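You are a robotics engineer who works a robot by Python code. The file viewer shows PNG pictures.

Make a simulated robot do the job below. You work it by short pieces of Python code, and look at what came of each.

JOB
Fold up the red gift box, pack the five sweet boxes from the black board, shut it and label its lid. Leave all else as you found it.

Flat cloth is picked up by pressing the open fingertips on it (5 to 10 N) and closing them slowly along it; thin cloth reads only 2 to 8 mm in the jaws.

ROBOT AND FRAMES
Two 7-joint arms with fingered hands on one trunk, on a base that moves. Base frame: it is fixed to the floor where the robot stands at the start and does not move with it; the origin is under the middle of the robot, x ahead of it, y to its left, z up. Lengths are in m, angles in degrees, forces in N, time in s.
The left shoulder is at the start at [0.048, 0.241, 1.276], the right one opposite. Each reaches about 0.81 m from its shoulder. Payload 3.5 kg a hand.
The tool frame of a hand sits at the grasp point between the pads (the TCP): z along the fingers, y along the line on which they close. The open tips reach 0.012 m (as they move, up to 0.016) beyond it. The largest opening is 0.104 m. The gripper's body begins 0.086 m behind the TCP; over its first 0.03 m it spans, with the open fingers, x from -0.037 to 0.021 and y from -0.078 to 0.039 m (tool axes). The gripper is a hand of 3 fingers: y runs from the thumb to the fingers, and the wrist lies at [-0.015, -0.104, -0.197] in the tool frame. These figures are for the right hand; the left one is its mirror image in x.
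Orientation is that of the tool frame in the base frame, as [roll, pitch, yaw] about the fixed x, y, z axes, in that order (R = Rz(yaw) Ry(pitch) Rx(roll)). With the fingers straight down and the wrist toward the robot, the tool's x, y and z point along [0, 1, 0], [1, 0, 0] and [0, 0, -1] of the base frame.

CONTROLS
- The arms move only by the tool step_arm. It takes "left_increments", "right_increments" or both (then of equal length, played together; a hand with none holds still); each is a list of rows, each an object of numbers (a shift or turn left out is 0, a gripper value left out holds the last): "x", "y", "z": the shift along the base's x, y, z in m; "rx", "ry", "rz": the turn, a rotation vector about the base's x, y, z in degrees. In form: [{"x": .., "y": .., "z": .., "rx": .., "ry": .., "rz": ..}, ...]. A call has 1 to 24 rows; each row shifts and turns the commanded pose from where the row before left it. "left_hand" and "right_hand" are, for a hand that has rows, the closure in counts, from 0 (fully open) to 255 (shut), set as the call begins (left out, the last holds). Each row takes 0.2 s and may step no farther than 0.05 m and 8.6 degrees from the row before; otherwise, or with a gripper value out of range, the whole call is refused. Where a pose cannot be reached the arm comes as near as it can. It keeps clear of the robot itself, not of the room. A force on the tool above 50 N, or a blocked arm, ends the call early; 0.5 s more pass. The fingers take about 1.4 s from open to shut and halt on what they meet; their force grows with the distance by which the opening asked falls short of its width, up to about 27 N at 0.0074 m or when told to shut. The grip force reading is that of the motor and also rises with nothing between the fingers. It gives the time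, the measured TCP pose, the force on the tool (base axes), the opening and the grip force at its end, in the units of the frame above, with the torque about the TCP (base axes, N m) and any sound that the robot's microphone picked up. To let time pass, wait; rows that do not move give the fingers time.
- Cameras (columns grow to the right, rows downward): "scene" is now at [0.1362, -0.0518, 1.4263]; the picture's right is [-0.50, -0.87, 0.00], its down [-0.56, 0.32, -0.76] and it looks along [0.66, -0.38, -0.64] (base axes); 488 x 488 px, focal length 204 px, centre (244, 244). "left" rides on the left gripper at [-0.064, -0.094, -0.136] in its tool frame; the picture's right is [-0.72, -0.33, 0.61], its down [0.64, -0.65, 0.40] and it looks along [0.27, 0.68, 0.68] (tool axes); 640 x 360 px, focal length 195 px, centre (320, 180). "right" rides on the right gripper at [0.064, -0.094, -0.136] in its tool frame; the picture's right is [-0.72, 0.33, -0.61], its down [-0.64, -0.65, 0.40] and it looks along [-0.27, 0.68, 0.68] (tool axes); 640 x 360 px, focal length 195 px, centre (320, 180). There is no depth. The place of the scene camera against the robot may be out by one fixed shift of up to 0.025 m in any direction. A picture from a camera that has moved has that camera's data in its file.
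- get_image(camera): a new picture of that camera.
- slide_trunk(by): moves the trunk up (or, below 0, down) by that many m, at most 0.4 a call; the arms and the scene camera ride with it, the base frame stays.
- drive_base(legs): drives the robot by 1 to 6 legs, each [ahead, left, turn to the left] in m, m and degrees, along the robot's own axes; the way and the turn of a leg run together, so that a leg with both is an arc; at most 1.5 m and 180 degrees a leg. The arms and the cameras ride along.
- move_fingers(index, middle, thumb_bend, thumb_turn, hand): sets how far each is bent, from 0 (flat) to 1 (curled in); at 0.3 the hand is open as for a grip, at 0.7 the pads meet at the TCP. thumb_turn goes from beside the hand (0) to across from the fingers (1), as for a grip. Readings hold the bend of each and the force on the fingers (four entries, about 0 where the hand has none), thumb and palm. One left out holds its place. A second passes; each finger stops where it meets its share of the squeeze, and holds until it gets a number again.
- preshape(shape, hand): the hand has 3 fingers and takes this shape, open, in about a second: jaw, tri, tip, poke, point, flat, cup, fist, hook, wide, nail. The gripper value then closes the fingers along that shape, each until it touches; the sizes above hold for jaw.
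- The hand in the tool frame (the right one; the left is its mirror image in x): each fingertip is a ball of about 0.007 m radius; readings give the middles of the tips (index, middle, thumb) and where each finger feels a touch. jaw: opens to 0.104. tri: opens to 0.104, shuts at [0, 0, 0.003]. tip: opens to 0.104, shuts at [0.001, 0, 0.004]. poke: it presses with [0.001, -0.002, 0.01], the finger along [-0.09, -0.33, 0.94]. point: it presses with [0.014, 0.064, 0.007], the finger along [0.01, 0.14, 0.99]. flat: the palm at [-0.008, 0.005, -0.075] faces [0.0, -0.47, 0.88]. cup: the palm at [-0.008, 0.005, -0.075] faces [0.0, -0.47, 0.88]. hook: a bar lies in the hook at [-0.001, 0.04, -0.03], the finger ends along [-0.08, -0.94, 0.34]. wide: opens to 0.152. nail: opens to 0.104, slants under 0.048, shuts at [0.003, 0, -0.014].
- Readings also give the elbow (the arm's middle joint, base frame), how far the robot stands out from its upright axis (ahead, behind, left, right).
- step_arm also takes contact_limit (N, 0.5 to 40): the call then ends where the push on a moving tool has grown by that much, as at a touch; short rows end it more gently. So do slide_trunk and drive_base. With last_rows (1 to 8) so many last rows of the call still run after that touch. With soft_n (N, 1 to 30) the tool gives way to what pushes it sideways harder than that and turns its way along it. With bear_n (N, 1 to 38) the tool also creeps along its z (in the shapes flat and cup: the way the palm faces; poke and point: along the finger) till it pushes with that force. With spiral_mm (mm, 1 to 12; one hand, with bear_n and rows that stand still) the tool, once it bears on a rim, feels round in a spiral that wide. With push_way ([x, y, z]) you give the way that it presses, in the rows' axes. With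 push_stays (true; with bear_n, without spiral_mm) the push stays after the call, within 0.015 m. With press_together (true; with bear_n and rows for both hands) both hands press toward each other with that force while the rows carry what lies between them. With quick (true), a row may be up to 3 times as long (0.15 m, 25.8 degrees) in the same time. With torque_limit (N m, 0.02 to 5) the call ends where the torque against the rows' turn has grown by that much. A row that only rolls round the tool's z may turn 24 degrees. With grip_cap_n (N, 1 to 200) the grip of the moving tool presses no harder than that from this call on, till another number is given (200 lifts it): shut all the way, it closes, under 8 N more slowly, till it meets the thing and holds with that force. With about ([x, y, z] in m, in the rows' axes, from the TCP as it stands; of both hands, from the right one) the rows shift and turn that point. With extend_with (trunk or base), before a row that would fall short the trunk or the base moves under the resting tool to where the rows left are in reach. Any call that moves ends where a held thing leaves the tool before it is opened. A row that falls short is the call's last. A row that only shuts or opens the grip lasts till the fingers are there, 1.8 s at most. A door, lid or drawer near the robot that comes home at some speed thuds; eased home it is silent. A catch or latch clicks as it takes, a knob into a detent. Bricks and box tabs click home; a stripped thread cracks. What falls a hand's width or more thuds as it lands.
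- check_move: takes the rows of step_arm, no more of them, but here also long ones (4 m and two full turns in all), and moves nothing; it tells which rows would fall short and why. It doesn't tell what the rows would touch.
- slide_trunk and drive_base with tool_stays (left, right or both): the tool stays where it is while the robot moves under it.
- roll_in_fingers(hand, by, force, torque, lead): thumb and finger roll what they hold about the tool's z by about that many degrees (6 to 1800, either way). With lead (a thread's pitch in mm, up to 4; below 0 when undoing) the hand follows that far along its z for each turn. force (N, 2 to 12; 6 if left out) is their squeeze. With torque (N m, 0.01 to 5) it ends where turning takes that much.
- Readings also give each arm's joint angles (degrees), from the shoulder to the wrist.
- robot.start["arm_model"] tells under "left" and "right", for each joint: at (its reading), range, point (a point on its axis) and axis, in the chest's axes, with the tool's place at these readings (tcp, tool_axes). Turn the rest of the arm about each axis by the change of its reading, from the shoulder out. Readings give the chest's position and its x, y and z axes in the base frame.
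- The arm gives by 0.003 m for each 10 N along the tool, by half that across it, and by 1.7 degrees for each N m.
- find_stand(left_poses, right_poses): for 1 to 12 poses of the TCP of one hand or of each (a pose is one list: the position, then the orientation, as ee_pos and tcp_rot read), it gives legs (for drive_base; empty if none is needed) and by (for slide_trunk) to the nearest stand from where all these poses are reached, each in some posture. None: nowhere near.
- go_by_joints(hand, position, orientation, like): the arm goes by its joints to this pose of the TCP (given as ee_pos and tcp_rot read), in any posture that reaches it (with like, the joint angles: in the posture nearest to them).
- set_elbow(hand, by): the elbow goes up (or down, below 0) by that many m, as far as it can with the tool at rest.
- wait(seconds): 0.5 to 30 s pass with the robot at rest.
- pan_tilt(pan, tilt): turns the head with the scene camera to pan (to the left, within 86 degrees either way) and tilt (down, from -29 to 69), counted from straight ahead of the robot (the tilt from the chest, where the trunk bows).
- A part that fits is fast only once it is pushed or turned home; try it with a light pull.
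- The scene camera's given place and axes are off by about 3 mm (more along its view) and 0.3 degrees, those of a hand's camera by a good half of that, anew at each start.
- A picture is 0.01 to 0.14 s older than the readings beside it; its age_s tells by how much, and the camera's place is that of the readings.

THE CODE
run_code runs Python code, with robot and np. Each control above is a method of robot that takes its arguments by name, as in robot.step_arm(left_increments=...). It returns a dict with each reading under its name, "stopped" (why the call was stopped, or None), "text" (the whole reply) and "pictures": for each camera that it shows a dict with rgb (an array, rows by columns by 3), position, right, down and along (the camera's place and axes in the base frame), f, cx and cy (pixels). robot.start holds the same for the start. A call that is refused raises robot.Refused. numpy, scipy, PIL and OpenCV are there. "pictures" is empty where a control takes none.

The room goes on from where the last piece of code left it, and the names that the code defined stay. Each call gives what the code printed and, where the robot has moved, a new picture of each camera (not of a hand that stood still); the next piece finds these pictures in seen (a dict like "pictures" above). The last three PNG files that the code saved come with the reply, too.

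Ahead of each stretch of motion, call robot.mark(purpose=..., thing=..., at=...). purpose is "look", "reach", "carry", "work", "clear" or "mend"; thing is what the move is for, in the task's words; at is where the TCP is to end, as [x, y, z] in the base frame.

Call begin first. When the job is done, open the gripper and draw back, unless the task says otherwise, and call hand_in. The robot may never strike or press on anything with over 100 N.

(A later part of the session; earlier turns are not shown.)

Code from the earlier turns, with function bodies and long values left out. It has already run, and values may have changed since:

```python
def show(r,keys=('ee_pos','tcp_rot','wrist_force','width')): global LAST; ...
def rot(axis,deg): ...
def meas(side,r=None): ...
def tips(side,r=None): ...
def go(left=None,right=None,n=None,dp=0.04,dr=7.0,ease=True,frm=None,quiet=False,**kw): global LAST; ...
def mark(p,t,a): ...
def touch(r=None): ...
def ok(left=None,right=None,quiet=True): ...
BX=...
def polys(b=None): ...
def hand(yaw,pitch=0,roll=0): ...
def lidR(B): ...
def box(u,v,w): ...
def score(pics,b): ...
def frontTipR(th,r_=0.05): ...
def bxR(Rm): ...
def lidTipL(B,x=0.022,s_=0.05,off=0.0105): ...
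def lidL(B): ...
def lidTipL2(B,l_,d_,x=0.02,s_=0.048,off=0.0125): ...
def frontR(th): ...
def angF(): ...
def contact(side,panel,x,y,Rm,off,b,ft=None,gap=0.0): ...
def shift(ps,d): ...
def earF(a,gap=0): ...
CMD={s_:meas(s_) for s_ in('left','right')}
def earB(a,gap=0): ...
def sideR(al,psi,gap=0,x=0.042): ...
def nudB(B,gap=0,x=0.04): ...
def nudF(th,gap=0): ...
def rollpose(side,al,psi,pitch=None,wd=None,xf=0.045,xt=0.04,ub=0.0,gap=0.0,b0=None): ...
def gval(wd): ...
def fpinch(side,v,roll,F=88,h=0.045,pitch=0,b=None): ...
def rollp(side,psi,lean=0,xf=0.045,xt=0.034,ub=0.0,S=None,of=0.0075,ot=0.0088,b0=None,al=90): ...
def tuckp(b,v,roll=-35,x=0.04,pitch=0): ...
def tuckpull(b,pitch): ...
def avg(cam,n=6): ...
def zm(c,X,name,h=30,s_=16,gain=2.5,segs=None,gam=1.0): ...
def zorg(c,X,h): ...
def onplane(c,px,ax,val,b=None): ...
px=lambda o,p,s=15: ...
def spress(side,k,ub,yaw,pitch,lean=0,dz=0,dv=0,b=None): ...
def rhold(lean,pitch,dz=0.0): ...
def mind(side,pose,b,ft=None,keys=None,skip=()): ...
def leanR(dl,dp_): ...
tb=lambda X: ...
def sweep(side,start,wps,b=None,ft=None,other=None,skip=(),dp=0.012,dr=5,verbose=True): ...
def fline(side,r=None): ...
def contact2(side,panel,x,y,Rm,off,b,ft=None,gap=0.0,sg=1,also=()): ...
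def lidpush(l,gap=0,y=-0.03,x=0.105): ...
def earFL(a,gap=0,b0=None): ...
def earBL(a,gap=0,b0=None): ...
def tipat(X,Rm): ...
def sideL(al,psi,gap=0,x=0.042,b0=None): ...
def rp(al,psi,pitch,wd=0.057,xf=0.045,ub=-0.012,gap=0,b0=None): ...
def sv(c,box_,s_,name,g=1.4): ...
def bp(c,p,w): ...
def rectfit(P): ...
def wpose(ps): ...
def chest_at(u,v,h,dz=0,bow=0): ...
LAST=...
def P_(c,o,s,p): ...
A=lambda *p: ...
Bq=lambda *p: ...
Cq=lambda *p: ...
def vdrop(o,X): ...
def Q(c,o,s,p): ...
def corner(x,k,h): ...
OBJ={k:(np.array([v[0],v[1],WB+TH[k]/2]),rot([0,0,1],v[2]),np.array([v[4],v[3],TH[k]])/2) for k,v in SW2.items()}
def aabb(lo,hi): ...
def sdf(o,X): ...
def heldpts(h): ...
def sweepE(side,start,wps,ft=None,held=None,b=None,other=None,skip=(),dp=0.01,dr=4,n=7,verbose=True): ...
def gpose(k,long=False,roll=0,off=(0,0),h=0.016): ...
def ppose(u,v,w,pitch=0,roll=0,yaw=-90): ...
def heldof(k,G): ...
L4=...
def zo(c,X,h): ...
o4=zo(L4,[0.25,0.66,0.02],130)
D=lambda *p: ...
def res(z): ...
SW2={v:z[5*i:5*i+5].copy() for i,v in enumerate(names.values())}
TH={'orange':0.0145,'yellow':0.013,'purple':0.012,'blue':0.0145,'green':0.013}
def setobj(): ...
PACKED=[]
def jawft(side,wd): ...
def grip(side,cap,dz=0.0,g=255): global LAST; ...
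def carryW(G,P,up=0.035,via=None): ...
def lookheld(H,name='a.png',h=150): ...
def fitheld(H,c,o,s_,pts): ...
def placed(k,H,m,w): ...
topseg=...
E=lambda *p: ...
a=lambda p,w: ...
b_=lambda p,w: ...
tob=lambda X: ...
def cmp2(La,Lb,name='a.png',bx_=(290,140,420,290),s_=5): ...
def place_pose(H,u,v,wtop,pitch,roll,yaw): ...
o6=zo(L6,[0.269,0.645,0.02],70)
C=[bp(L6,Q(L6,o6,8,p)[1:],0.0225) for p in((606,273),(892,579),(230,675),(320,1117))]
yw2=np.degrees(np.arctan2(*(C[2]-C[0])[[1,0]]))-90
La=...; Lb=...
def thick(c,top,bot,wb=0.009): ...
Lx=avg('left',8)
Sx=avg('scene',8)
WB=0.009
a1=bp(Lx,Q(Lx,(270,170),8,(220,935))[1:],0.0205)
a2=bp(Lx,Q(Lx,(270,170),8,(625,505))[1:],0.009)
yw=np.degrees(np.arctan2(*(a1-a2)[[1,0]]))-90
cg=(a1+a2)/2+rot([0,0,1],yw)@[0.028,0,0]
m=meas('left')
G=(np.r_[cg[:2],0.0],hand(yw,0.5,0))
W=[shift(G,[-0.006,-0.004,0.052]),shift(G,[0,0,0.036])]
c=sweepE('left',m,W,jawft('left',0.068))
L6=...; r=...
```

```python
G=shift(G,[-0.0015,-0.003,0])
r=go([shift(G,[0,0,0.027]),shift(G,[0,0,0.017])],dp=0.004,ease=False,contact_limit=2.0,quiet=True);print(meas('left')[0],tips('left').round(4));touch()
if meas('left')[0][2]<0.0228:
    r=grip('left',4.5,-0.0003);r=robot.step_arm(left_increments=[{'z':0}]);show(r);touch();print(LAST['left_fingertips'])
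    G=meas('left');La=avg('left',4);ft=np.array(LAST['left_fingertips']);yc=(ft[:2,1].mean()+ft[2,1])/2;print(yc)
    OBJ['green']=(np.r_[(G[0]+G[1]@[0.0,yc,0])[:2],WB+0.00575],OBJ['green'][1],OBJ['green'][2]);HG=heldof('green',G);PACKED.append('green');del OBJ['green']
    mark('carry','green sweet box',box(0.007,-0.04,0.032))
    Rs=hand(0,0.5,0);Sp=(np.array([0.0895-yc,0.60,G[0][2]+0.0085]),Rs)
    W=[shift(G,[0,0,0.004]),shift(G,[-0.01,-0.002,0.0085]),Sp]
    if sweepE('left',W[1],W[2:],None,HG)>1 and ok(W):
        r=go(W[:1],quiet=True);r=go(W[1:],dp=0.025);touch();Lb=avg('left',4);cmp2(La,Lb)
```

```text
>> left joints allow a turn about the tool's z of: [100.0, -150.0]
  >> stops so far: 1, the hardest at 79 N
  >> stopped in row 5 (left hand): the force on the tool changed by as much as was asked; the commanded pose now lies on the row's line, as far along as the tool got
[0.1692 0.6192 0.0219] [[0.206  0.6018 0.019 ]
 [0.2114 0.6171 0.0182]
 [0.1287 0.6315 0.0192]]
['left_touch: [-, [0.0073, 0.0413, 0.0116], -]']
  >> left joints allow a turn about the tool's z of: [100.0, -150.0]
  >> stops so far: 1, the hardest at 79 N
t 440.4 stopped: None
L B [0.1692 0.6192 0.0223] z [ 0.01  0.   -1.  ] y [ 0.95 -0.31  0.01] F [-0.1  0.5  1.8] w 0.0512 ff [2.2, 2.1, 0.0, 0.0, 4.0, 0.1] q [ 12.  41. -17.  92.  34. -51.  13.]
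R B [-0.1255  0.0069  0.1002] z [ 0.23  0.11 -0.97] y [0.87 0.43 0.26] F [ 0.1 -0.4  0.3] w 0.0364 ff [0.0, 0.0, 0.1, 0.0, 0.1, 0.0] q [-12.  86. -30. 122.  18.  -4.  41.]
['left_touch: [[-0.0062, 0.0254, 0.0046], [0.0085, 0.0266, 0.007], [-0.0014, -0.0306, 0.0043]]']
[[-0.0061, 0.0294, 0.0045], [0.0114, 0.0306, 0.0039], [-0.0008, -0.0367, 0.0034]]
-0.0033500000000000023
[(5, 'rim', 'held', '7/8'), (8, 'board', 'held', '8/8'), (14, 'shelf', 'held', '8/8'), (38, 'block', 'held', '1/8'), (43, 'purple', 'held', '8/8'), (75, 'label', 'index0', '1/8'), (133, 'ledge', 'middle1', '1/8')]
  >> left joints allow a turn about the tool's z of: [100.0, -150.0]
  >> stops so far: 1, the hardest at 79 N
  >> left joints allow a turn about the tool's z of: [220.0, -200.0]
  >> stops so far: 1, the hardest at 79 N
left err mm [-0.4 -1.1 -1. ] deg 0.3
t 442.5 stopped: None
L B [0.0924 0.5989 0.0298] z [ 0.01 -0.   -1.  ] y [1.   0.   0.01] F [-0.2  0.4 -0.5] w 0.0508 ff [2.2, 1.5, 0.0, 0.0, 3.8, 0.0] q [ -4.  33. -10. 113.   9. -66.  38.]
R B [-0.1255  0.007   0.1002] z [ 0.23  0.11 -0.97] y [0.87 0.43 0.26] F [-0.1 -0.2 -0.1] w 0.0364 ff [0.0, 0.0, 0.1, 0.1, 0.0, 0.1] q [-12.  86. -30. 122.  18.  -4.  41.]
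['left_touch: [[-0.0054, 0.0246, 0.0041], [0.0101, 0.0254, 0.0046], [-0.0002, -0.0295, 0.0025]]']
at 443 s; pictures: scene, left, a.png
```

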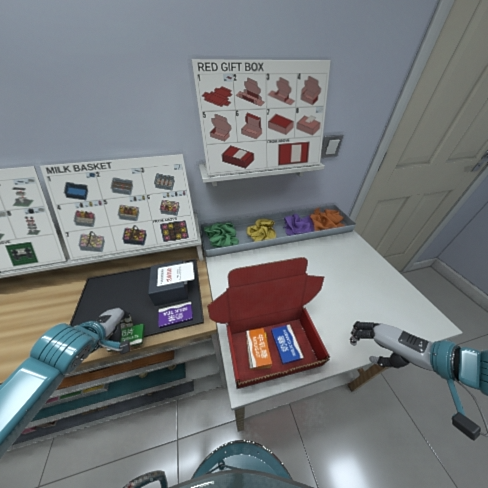

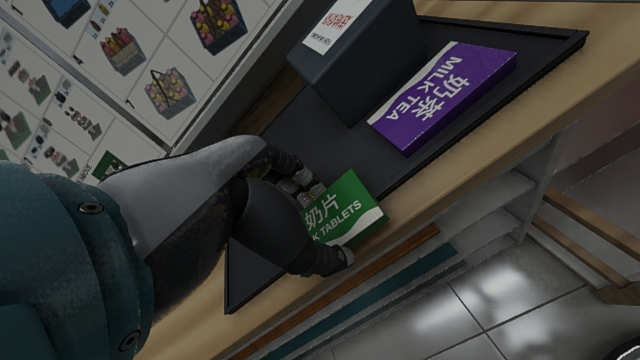

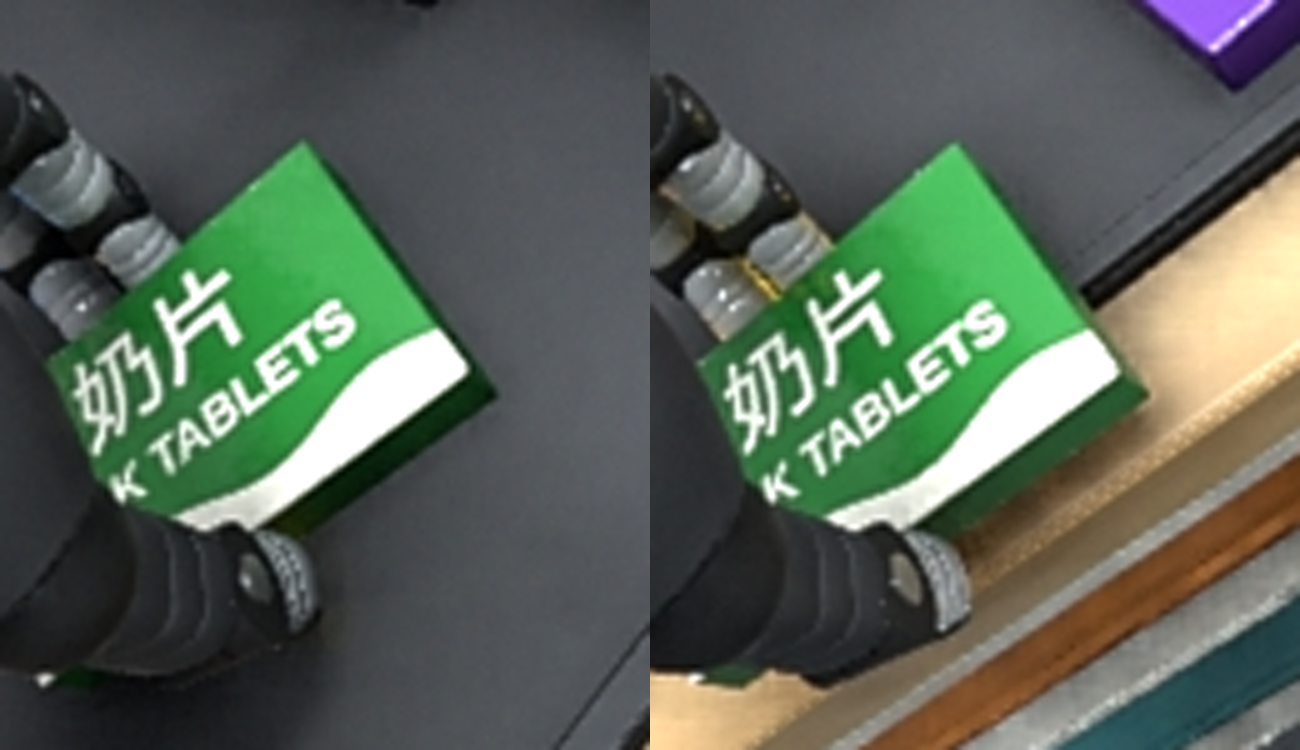

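```python
m=meas('left');CMD['left']=m
r=go([(np.array([m[0][0],m[0][1],0.0185]),m[1])],dp=0.002,ease=False,contact_limit=11);touch();print(LAST['left_fingertips'],tips('left').round(4));Lc=avg('left',4);cmp2(Lb,Lc)
```

```text
>> left joints allow a turn about the tool's z of: [220.0, -200.0]
  >> stops so far: 1, the hardest at 79 N
left err mm [-0.5 -0.   4.2] deg 0.1
t 444.1 stopped: None
L B [0.0919 0.5989 0.0227] z [ 0. -0. -1.] y [ 1. -0.  0.] F [-1.   1.2  5. ] w 0.0505 ff [2.1, 2.1, 0.1, 0.0, 4.9, 0.0] q [ -4.  33. -10. 112.   8. -64.  38.]
R B [-0.1258  0.0069  0.1002] z [ 0.23  0.11 -0.97] y [0.87 0.43 0.26] F [-0.1 -0.5 -0.6] w 0.0364 ff [0.0, 0.0, 0.0, 0.0, 0.0, 0.1] q [-12.  86. -30. 122.  18.  -4.  41.]
['left_touch: [[-0.0061, 0.0248, 0.0043], [0.01, 0.0263, 0.0072], [-0.0003, -0.0297, 0.0035]]']
[[-0.0061, 0.0294, 0.0045], [0.0107, 0.0299, 0.0043], [-0.0008, -0.0367, 0.0034]] [[0.1213 0.5927 0.0183]
 [0.1218 0.6095 0.0185]
 [0.0552 0.5981 0.0192]]
at 444 s; pictures: scene, left, a.png
```

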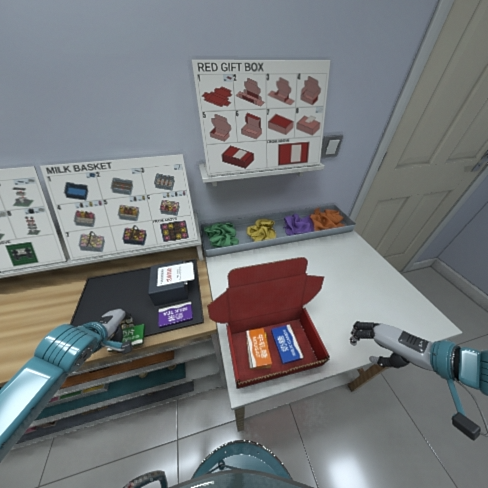

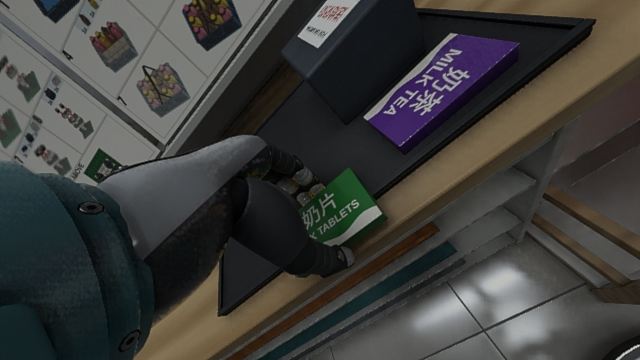

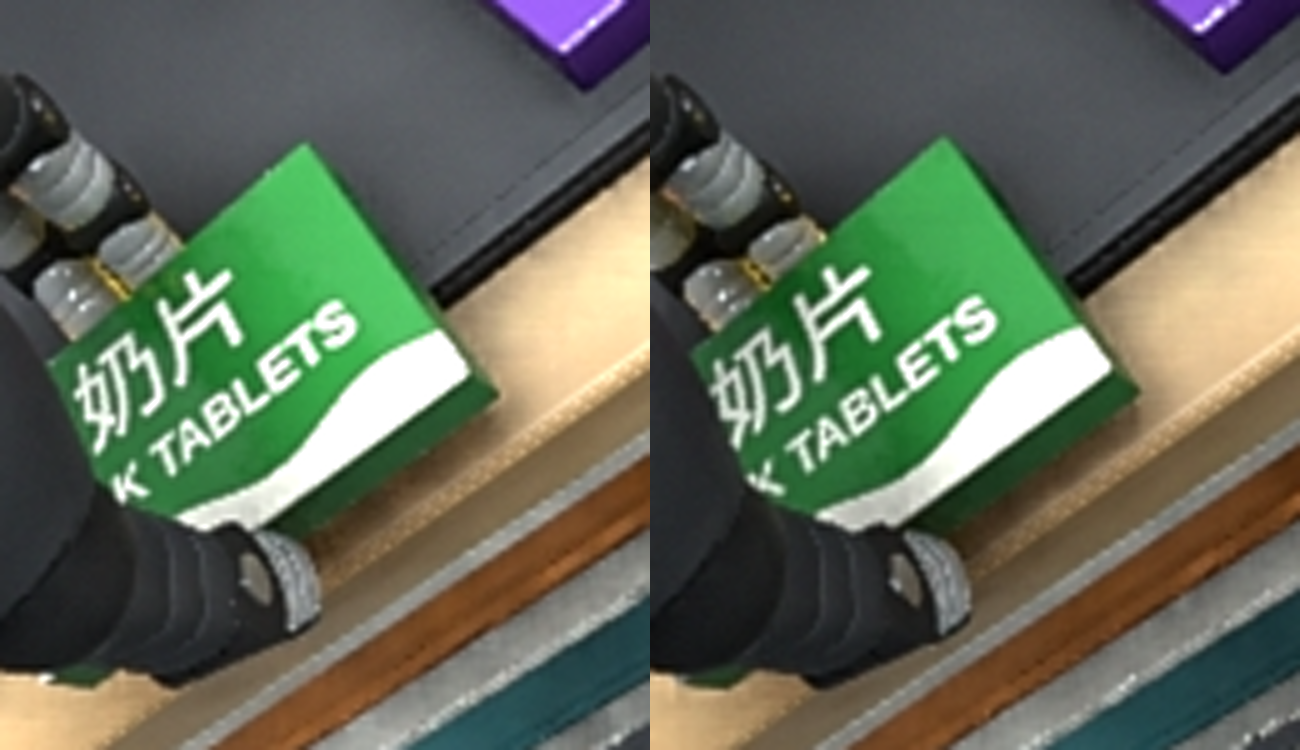

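```python
m=meas('left');HG=(HG[0]+[0,0,-0.0033],HG[1],HG[2]);print(HG[0],OBJ['blue'][0],tob(OBJ['blue'][0]))
P=place_pose(HG,0.007,-0.040,0.0182,2.5,5,-90.5)
W=[shift(m,[0,0,0.015]),(np.array([0.07,0.56,0.075]),hand(-22,0,3)),(np.array([0.0,0.48,0.105]),hand(-58,0,6)),(np.array([-0.055,0.39,0.108]),hand(-84,0,8)),(np.array([-0.055,0.28,0.108]),hand(-91,2,7)),(np.r_[P[0][:2]+[-0.008,0.006],0.095],P[1]),shift(P,[0,0,0.03]),shift(P,[0,0,0.006])]
print(P[0])
c1=sweepE('left',W[0],W[1:],None,HG,skip=('blue',));c2=sweepE('left',W[-1],[shift(P,[0,0,-0.003])],jawft('left',0.064),HG,skip=('base','table','blue'))
if c1>5 and ok(W):
    r=go([shift(m,[0,0,0.006])],quiet=True);touch()
    r=go(W);touch()
    if not r['stopped']:
        r=go([shift(P,[0,0,-0.009])],dp=0.003,ease=False,contact_limit=2.0);touch()
    L5=lookheld(HG)
```

```text
[-0.     -0.0034  0.0042] [-0.0361  0.1569  0.0115] [ 0.0053 -0.0415  0.0077]
[-0.0348  0.1552  0.0331]
[(10, 'IR', 'middle1', '58/58'), (10, 'SR', 'middle1', '58/58'), (15, 'orange', 'thumb2', '58/58'), (15, 'rim', 'held', '1/58'), (17, 'B', 'held', '58/58'), (17, 'board', 'indextip', '1/58'), (18, 'BR', 'middle1', '58/58')]
[(3, 'IR', 'middle1', '2/2'), (4, 'SR', 'middle1', '2/2'), (8, 'orange', 'thumb2', '2/2'), (10, 'BR', 'middle1', '2/2'), (11, 'OR', 'middle1', '2/2'), (13, 'yellow', 'thumbtip', '2/2'), (15, 'FR', 'index1', '2/2')]
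  >> left joints allow a turn about the tool's z of: [220.0, -200.0]
  >> stops so far: 1, the hardest at 79 N
['left_touch: [[-0.0057, 0.0251, 0.0043], [0.0111, 0.025, 0.004], [-0.0002, -0.0297, 0.0029]]']
  >> left joints allow a turn about the tool's z of: [60.0, -30.0]
  >> stops so far: 1, the hardest at 79 N
left err mm [-2.2  0.7  1.2] deg 0.2
t 449.5 stopped: None
L B [-0.037   0.1558  0.0403] z [ 0.09 -0.04 -1.  ] y [-0.03 -1.    0.04] F [ 1.1  0.5 -0.7] w 0.0499 ff [2.4, 1.6, 0.0, 0.1, 4.1, 0.0] q [ 34.  -2. -59.  80.  34. -59. -23.]
R B [-0.1255  0.007   0.1002] z [ 0.23  0.11 -0.97] y [0.87 0.43 0.26] F [-0.2 -0.6  0. ] w 0.0364 ff [0.0, 0.1, 0.0, 0.1, 0.1, 0.0] q [-12.  86. -30. 122.  18.  -4.  41.]
['left_touch: [[-0.0061, 0.0248, 0.0035], [0.0111, 0.0254, 0.0045], [0.0004, -0.03, 0.0034]]']
  >> left joints allow a turn about the tool's z of: [60.0, -30.0]
  >> stops so far: 1, the hardest at 79 N
  >> stopped in row 5 (left hand): the force on the tool changed by as much as was asked; the commanded pose now lies on the row's line, as far along as the tool got
left err mm [0.  0.1 7. ] deg 0.3
t 451.1 stopped: stopped in row 5 (left hand): the force on the tool changed by as much as was asked; the commanded pose now lies on the row's line, as far along as the tool got
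L B [-0.0348  0.1553  0.0311] z [ 0.09 -0.04 -1.  ] y [-0.03 -1.    0.04] F [0.2 0.7 0.2] w 0.05 ff [2.3, 1.2, 0.1, 0.0, 4.3, 0.0] q [ 36.  -1. -62.  78.  36. -56. -22.]
R B [-0.1255  0.0071  0.1003] z [ 0.23  0.11 -0.97] y [0.87 0.43 0.26] F [ 0.3  0.7 -1.1] w 0.0364 ff [0.0, 0.1, 0.1, 0.1, 0.1, 0.0] q [-12.  86. -30. 122.  18.  -4.  41.]
['left_touch: [[-0.0053, 0.0248, 0.0043], [0.0111, 0.0253, 0.0043], [-0.0005, -0.0301, 0.0046]]']
at 451 s; pictures: scene, left, a.png
```

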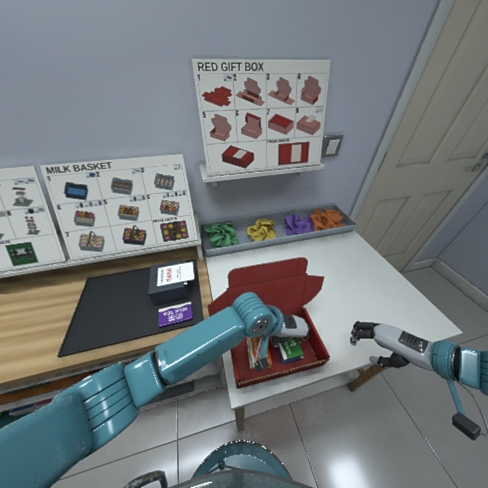

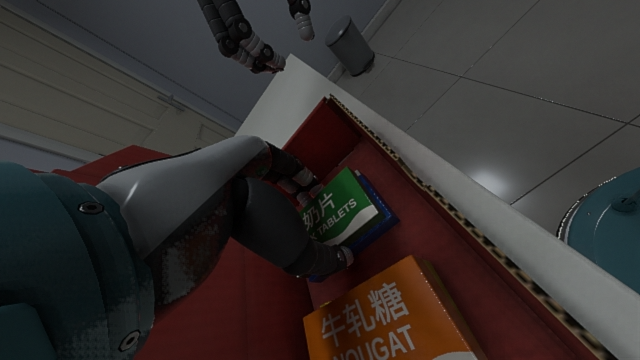

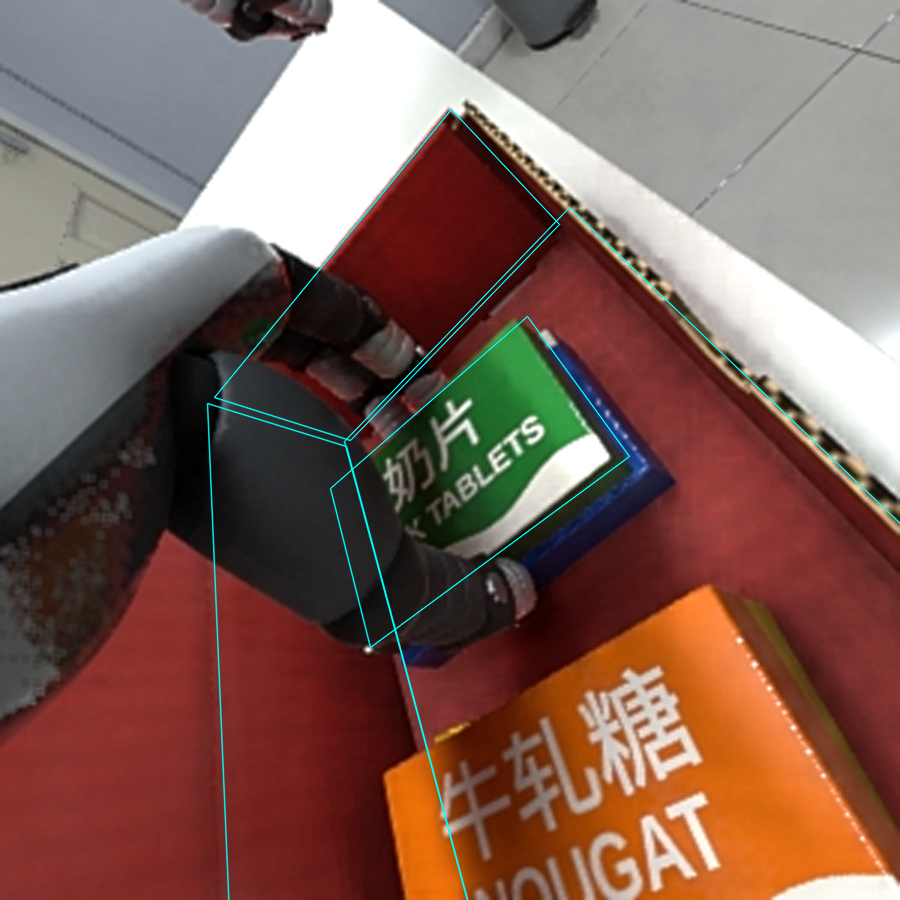

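```python
m=meas('left');CMD['left']=m;placed('green',HG,m,0.0182)
v=SW2['purple'];G=(np.r_[v[:2],0.0],hand(v[2]-90,0.3,0))
W1=[shift(m,[0,0.002,0.03]),shift(m,[-0.008,0.01,0.07])]
W2=[(np.array([-0.055,0.28,0.108]),hand(-90,0,7)),(np.array([-0.05,0.39,0.108]),hand(-86,0,7)),(np.array([0.02,0.47,0.10]),hand(-84,0,5)),shift(G,[-0.012,0.004,0.075])]
wide=[[-0.006,0.083,-0.012],[0.011,0.083,-0.012],[0,-0.084,-0.012]]
c1=sweepE('left',shift(m,[0,0.002,0.001]),W1,jawft('left',0.062),skip=('base','table','green','blue'));c2=sweepE('left',W1[-1],W2,jawft('left',0.062));c3=sweepE('left',W2[-1],[],wide);sweepE('left',W2[-1],[shift(G,[0,0,0.04]),shift(G,[0,0,0.022])],jawft('left',0.114))
if c1>0 and c2>6 and c3>10 and ok(W1+W2):
    mark('clear','green sweet box',W1[-1][0]);r=go([shift(m,[0,0.002,0.001])],left_hand=gval(0.062),n=3,quiet=True,grip_cap_n=200);print(LAST['left_fingertips']);touch()
    r=go(W1,dp=0.03,quiet=True)
    mark('reach','purple sweet box',G[0]+[0,0,0.021]);r=go(W2,quiet=True)
    r=robot.preshape(shape='wide',hand='left');show(r);print(LAST['left_fingertips'])
    r=go([shift(G,[-0.002,0,0.05]),shift(G,[0,0,0.036])],n=5,left_hand=int(255*(1-0.116/0.152)));print(LAST['left_fingertips'])
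    L6=avg('left',8);S6=avg('scene',4)
    segs=[[corner(v,k,0.0206) for k in('FL','FR','BR','BL','FL')]]
    zm(L6,G[0]+[0,0,0.02],'a.png',h=100,s_=5,gain=2.4,segs=segs)
    zm(S6,box(0,0,0.02),'b.png',h=60,s_=8,gain=1.3,segs=[topseg(OBJ['green']),topseg(OBJ['orange'])]+[np.vstack([pl,pl[:1]]) for k,pl in polys(BX).items() if k in('base','F','B')])
```

```text
green at [-0.0343  0.1585  0.0268] -91.7
[(5, 'IR', 'middle1', '1/9'), (6, 'SR', 'middle1', '1/9'), (8, 'orange', 'thumb2', '1/9'), (13, 'BR', 'middle1', '1/9'), (13, 'yellow', 'thumbtip', '1/9'), (14, 'OR', 'middle1', '1/9'), (18, 'FR', 'index1', '1/9')]
[(22, 'DL', 'middle1', '30/45'), (22, 'SL', 'indextip', '20/45'), (24, 'IL', 'indextip', '20/45'), (24, 'OL', 'indextip', '20/45'), (31, 'FL', 'indextip', '20/45'), (39, 'IR', 'indextip', '1/45'), (39, 'SR', 'indextip', '1/45')]
[(56, 'block', 'middletip', '1/1'), (62, 'label', 'middle2', '1/1'), (65, 'purple', 'indextip', '1/1'), (70, 'board', 'thumbtip', '1/1'), (70, 'rim', 'thumbtip', '1/1'), (76, 'shelf', 'thumbtip', '1/1'), (84, 'DL', 'index1', '1/1')]
[(2, 'board', 'thumbtip', '7/7'), (4, 'purple', 'index2', '7/7'), (8, 'shelf', 'thumbtip', '7/7'), (29, 'block', 'middle0', '7/7'), (29, 'rim', 'indextip', '7/7'), (43, 'table', 'indextip', '7/7'), (46, 'label', 'palm', '7/7')]
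  >> left joints allow a turn about the tool's z of: [60.0, -30.0]
  >> stops so far: 1, the hardest at 79 N
[[-0.0064, 0.0378, 0.0053], [0.0107, 0.0384, 0.0041], [-0.0006, -0.0388, 0.0034]]
[]
  >> left joints allow a turn about the tool's z of: [80.0, -40.0]
  >> stops so far: 1, the hardest at 79 N
  >> left joints allow a turn about the tool's z of: [130.0, -170.0]
  >> stops so far: 1, the hardest at 79 N
t 457.7 stopped: None
L B [0.1221 0.4653 0.0747] z [ 0.   -0.01 -1.  ] y [ 0.03 -1.    0.01] F [-0.2 -0.8  0.6] w 0.1481 ff [0.0, 0.1, 0.0, 0.0, 0.0, 0.0] q [ 39.  41. -44.  86.  81. -64. -53.]
R B [-0.1255  0.0069  0.1002] z [ 0.23  0.11 -0.97] y [0.87 0.43 0.26] F [ 1.2  0.3 -0.8] w 0.0364 ff [0.0, 0.0, 0.0, 0.0, 0.0, 0.0] q [-12.  86. -30. 122.  18.  -4.  41.]
[[-0.0062, 0.082, -0.0138], [0.0113, 0.0803, -0.0106], [0.0014, -0.0818, -0.0125]]
  >> left joints allow a turn about the tool's z of: [70.0, -220.0]
  >> stops so far: 1, the hardest at 79 N
left err mm [ 0.3  0.1 -0.3] deg 0.4
t 459.3 stopped: None
L B [0.1329 0.4618 0.0357] z [ 0.   -0.01 -1.  ] y [ 0.03 -1.    0.01] F [-0.4 -0.6 -0.4] w 0.1175 ff [0.0, 0.1, 0.0, 0.0, 0.0, 0.1] q [ 39.  36. -45.  76.  81. -62. -60.]
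R B [-0.1255  0.007   0.1003] z [ 0.23  0.11 -0.97] y [0.87 0.43 0.26] F [-0.4  0.5  0.3] w 0.0364 ff [0.1, 0.0, 0.0, 0.0, 0.0, 0.0] q [-12.  86. -30. 122.  18.  -4.  41.]
[[-0.006, 0.0636, -0.0006], [0.0111, 0.0648, 0.0012], [0.0004, -0.0659, -0.0027]]
at 459 s; pictures: scene, left, a.png, b.png
```

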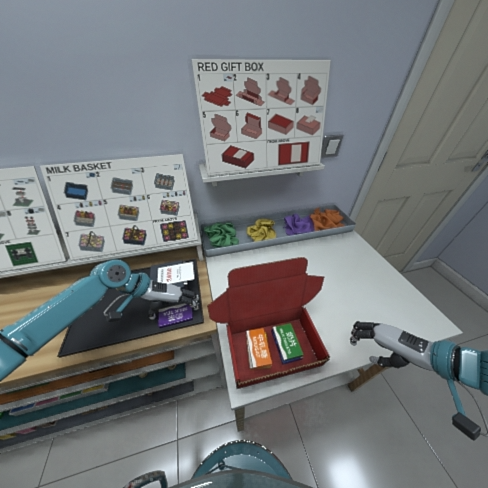

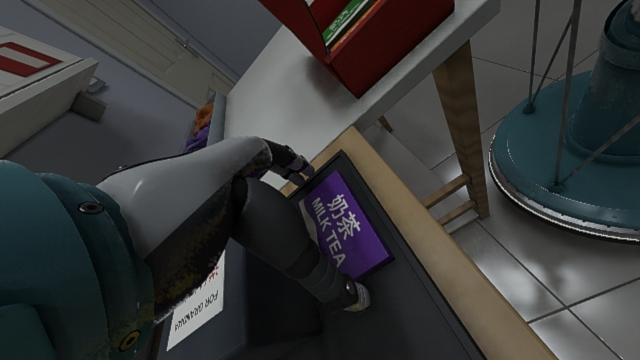

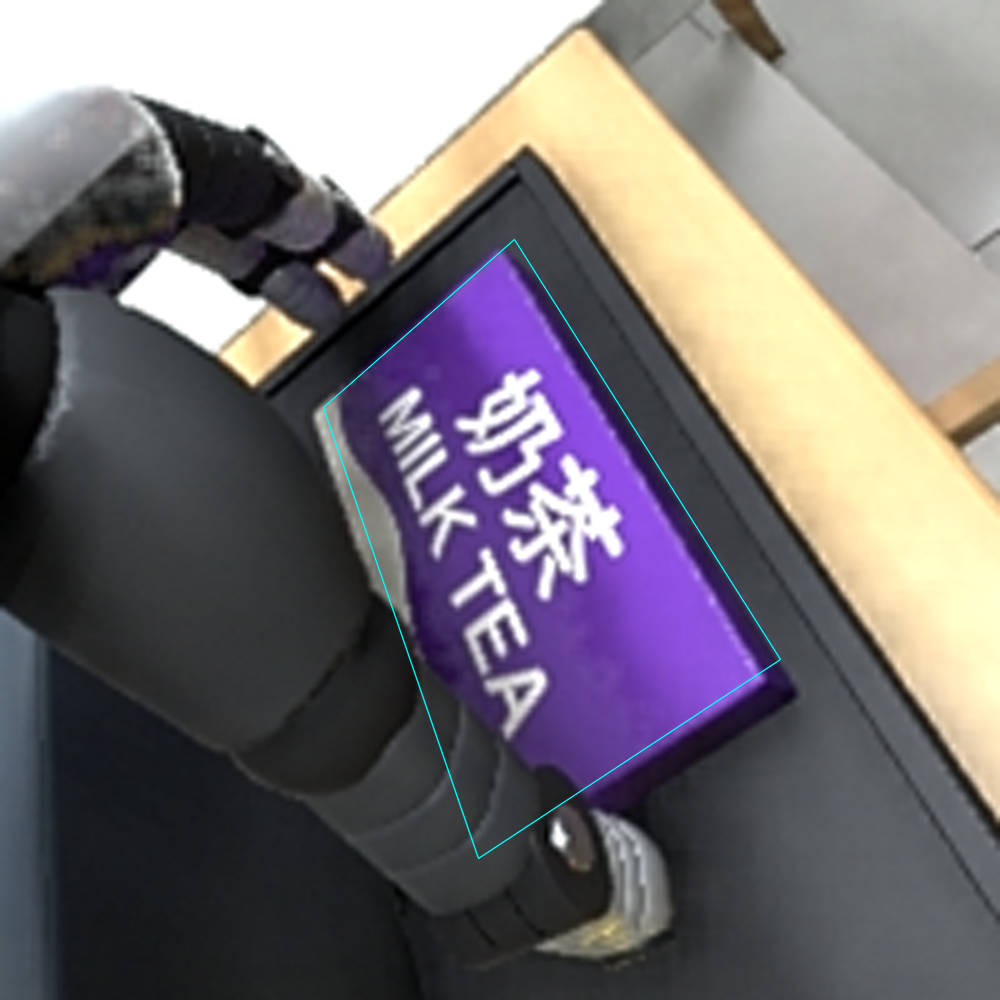

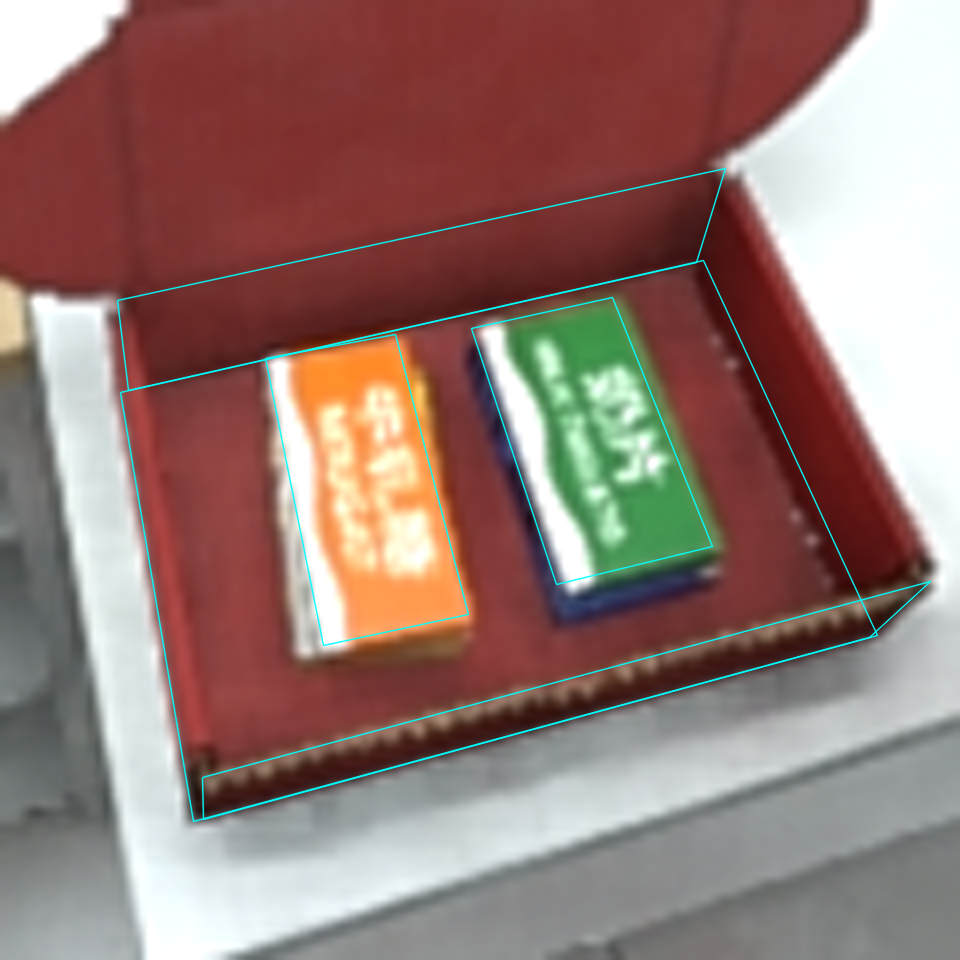

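```python
o6=zo(L6,G[0]+[0,0,0.02],100);C=[bp(L6,Q(L6,o6,5,p)[1:],0.0206) for p in((501,248),(314,413),(760,672))];print(np.round(C,4))
cg=(C[1]+C[2])/2;print(cg);SW2['purple'][:2]=cg[:2];setobj()
G=(np.r_[cg[:2]+[-0.001,0],0.0],hand(v[2]-90,1.2,0))
r=go([shift(G,[0,0,0.026])],quiet=True,left_hand=int(255*(1-0.110/0.152)));print(LAST['left_width'],LAST['left_fingertips'],tips('left').round(4))
r=go([shift(G,[0,0,0.014])],dp=0.003,ease=False,contact_limit=2.0,quiet=True);print(meas('left')[0],tips('left').round(4));touch()
if tips('left')[:,2].max()<0.0215:
    r=grip('left',4.5,0.001);r=robot.step_arm(left_increments=[{'z':0}]);show(r);touch();print(LAST['left_fingertips'],tips('left').round(4))
    La=avg('left',4)
```

```text
[[0.108  0.4088 0.0206]
 [0.1676 0.4105 0.0206]
 [0.1048 0.5109 0.0206]]
[0.1362 0.4607 0.0206]
  >> left joints allow a turn about the tool's z of: [60.0, -220.0]
  >> stops so far: 1, the hardest at 79 N
0.1133 [[-0.0061, 0.0591, 0.0008], [0.0104, 0.0611, 0.0025], [0.0002, -0.0573, 0.0004]] [[0.1307 0.4019 0.0254]
 [0.1472 0.4004 0.0237]
 [0.1332 0.5184 0.0229]]
  >> left joints allow a turn about the tool's z of: [60.0, -220.0]
  >> stops so far: 1, the hardest at 79 N
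  >> stopped in row 2 (left hand): the force on the tool changed by as much as was asked; the commanded pose now lies on the row's line, as far along as the tool got
[0.1352 0.4611 0.0245] [[0.131  0.4006 0.0251]
 [0.1486 0.3985 0.0239]
 [0.133  0.5244 0.0223]]
[]
at 461 s; pictures: scene, left
```

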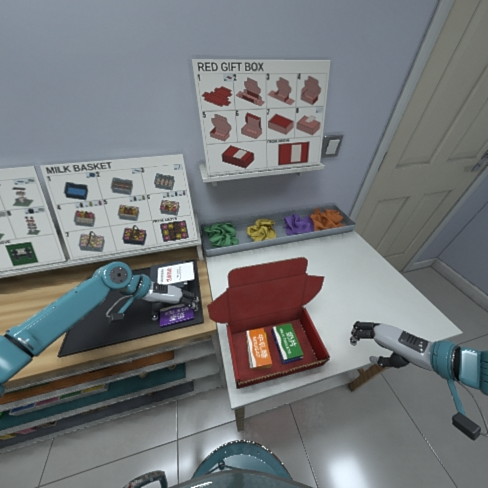

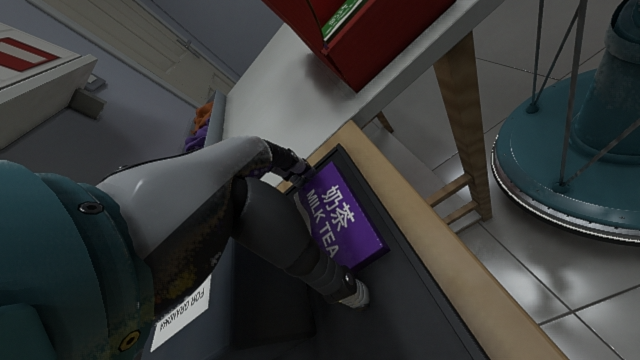

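```python
G=(G[0],hand(v[2]-90,0.6,0))
r=go([shift(G,[0,0,0.014])],dp=0.003,ease=False,contact_limit=3.0,quiet=True);print(meas('left')[0],tips('left').round(4),LAST['left_fingertips']);touch()
if tips('left')[:,2].min()<0.0195:
    r=grip('left',4.5,0.0012);r=robot.step_arm(left_increments=[{'z':0}]);show(r);touch();print(LAST['left_fingertips'],tips('left').round(4))
    La=avg('left',4)
```

```text
>> left joints allow a turn about the tool's z of: [60.0, -210.0]
  >> stops so far: 1, the hardest at 79 N
  >> stopped in row 4 (left hand): the force on the tool changed by as much as was asked; the commanded pose now lies on the row's line, as far along as the tool got
[0.1359 0.4613 0.0178] [[0.1317 0.4007 0.018 ]
 [0.1493 0.3986 0.0169]
 [0.1337 0.5245 0.0159]] [[-0.0061, 0.0604, 0.0009], [0.0114, 0.063, 0.0021], [-0.0001, -0.0633, 0.0007]]
['left_touch: [-, [0.0088, 0.0649, 0.0099], -]']
  >> left joints allow a turn about the tool's z of: [50.0, -210.0]
  >> stops so far: 1, the hardest at 79 N
t 463.9 stopped: None
L B [0.1359 0.4603 0.0217] z [ 0.   -0.02 -1.  ] y [ 0.03 -1.    0.02] F [ 0.9 -1.1  2.6] w 0.0962 ff [6.2, 0.6, 0.0, 0.1, 5.3, 0.1] q [ 39.  35. -45.  72.  81. -61. -63.]
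R B [-0.1256  0.0068  0.1002] z [ 0.23  0.11 -0.97] y [0.87 0.43 0.26] F [0.5 0.2 0. ] w 0.0364 ff [0.0, 0.1, 0.0, 0.1, 0.0, 0.0] q [-12.  86. -30. 122.  18.  -4.  41.]
['left_touch: [[-0.0057, 0.0494, -0.0029], [0.0115, 0.0503, 0.0043], [-0.0011, -0.0501, -0.0048]]']
[[-0.0058, 0.058, 0.0028], [0.0106, 0.0565, 0.004], [0.0003, -0.0577, 0.0023]] [[0.1319 0.4021 0.02  ]
 [0.1483 0.4041 0.0188]
 [0.1343 0.5179 0.0183]]
at 464 s; pictures: scene, left
```

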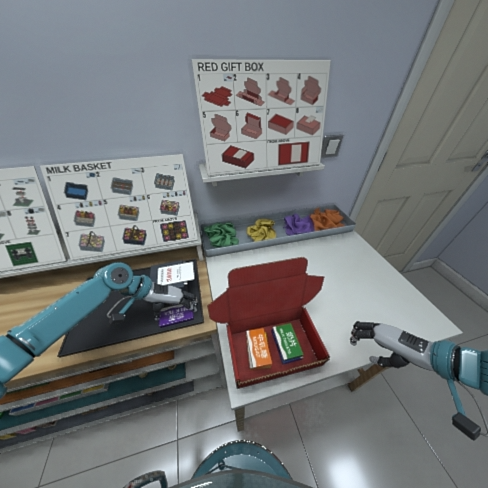

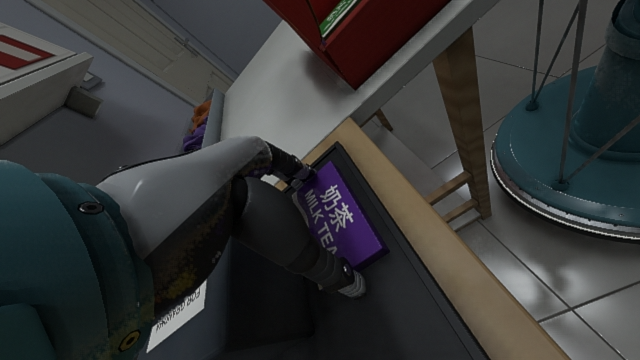

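```python
G=meas('left');ft=np.array(LAST['left_fingertips'])
OBJ['purple']=(np.r_[0.1362,G[0][1],WB+0.0058],OBJ['purple'][1],OBJ['purple'][2]);HP=heldof('purple',G);PACKED.append('purple');del OBJ['purple']
mark('carry','purple sweet box',box(0.007,0,0.045))
Sp=(np.array([0.0895,0.468,G[0][2]+0.009]),hand(-64,0.6,0))
W=[shift(G,[0,0,0.004]),shift(G,[-0.006,0.001,0.009]),Sp]
c=sweepE('left',W[1],W[2:],None,HP);sweepE('left',Sp,[shift(Sp,[0,0,-0.01])],None,None)
if c>1 and ok(W):
    r=go(W[:1],quiet=True);touch();print(meas('left')[0])
    if not r['stopped']: r=go(W[1:],dp=0.02);touch()
    Lb=avg('left',4);cmp2(La,Lb,bx_=(280,145,410,305))
```

```text
[(5, 'rim', 'held', '7/8'), (9, 'board', 'held', '8/8'), (15, 'shelf', 'held', '8/8'), (24, 'block', 'held', '1/8'), (51, 'label', 'middle0', '1/8'), (53, 'table', 'indextip', '1/8'), (89, 'DL', 'index0', '8/8')]
[(1, 'board', 'middletip', '2/2'), (7, 'shelf', 'thumbtip', '2/2'), (11, 'rim', 'indextip', '2/2'), (49, 'block', 'middle2', '1/2'), (58, 'table', 'indextip', '2/2'), (69, 'label', 'middle1', '1/2'), (89, 'DL', 'index0', '1/2')]
  >> left joints allow a turn about the tool's z of: [60.0, -210.0]
  >> stops so far: 1, the hardest at 79 N
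['left_touch: [[-0.0061, 0.0492, -0.0011], [0.0113, 0.049, 0.0041], [-0.001, -0.051, -0.0049]]']
[0.1346 0.4602 0.0253]
  >> left joints allow a turn about the tool's z of: [160.0, -140.0]
  >> stops so far: 1, the hardest at 79 N
left err mm [-0.6 -1.2  0.4] deg 0.2
t 465.9 stopped: None
L B [0.0889 0.4668 0.0311] z [ 0.   -0.01 -1.  ] y [ 0.44 -0.9   0.01] F [-0.2  0.3 -0.6] w 0.0959 ff [4.4, 0.7, 0.0, 0.0, 5.5, 0.0] q [ 24.  44. -42.  99.  57. -50. -19.]
R B [-0.1254  0.007   0.1002] z [ 0.23  0.11 -0.97] y [0.87 0.43 0.26] F [-0.2  0.   0.3] w 0.0364 ff [0.0, 0.0, 0.0, 0.0, 0.0, 0.0] q [-12.  86. -30. 122.  18.  -4.  41.]
['left_touch: [[-0.0061, 0.0486, -0.0001], [0.0118, 0.0487, 0.0042], [-0.0018, -0.0506, -0.0049]]']
at 466 s; pictures: scene, left, a.png
```

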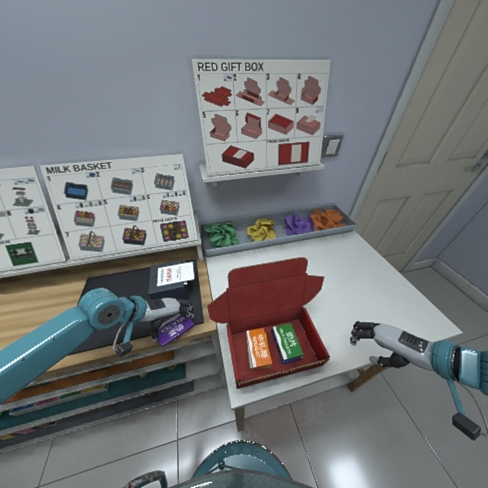

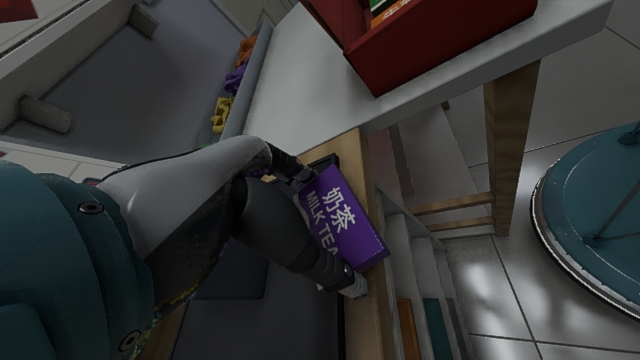

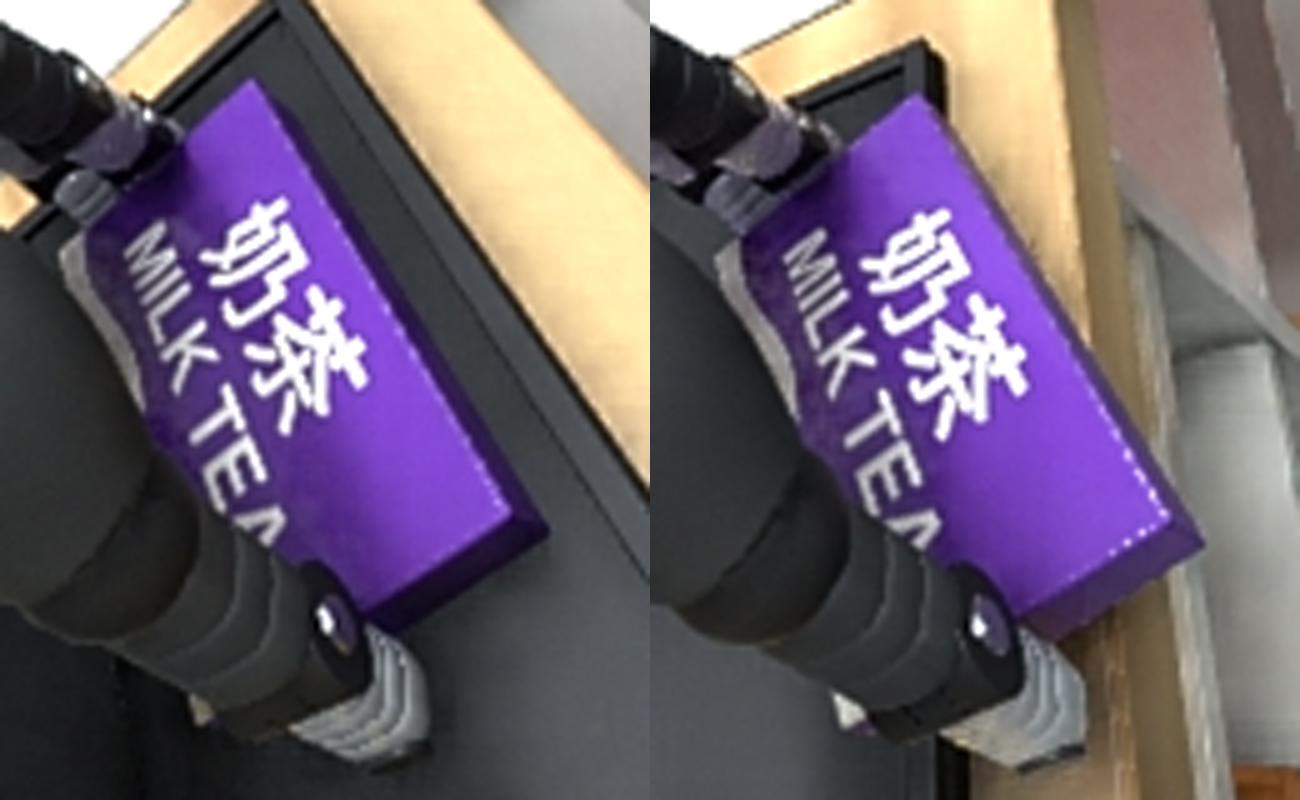

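```python
m=meas('left');CMD['left']=m
r=go([(np.array([0.0865,m[0][1],0.027]),m[1]),(np.array([0.0865,m[0][1],0.0175]),m[1])],dp=0.0025,ease=False,contact_limit=10);touch();print(LAST['left_fingertips'],tips('left').round(4));Lc=avg('left',4);cmp2(Lb,Lc,bx_=(280,145,410,305))
```

```text
>> left joints allow a turn about the tool's z of: [160.0, -130.0]
  >> stops so far: 1, the hardest at 79 N
  >> stopped in row 6 (left hand): the force on the tool changed by as much as was asked; the commanded pose now lies on the row's line, as far along as the tool got
left err mm [-0.1 -0.4  7.1] deg 0.6
t 467.8 stopped: stopped in row 6 (left hand): the force on the tool changed by as much as was asked; the commanded pose now lies on the row's line, as far along as the tool got
L B [0.0864 0.4663 0.0246] z [ 0.01 -0.02 -1.  ] y [ 0.44 -0.9   0.02] F [0.6 0.2 1.7] w 0.095 ff [6.1, 0.7, 0.0, 0.0, 6.4, 0.0] q [ 24.  43. -42.  98.  57. -48. -20.]
R B [-0.1257  0.007   0.1004] z [ 0.23  0.11 -0.97] y [0.87 0.43 0.26] F [ 0.  -0.5 -0.2] w 0.0364 ff [0.0, 0.0, 0.0, 0.0, 0.1, 0.1] q [-12.  86. -30. 122.  18.  -4.  41.]
['left_touch: [[-0.0056, 0.049, -0.0044], [0.0109, 0.0488, 0.0045], [-0.0003, -0.0506, -0.006]]']
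[[-0.0055, 0.0574, 0.0031], [0.0105, 0.0545, 0.0046], [0.0005, -0.0575, 0.0021]] [[0.1067 0.4123 0.0226]
 [0.1198 0.4219 0.021 ]
 [0.0616 0.5181 0.0214]]
at 468 s; pictures: scene, left, a.png
```

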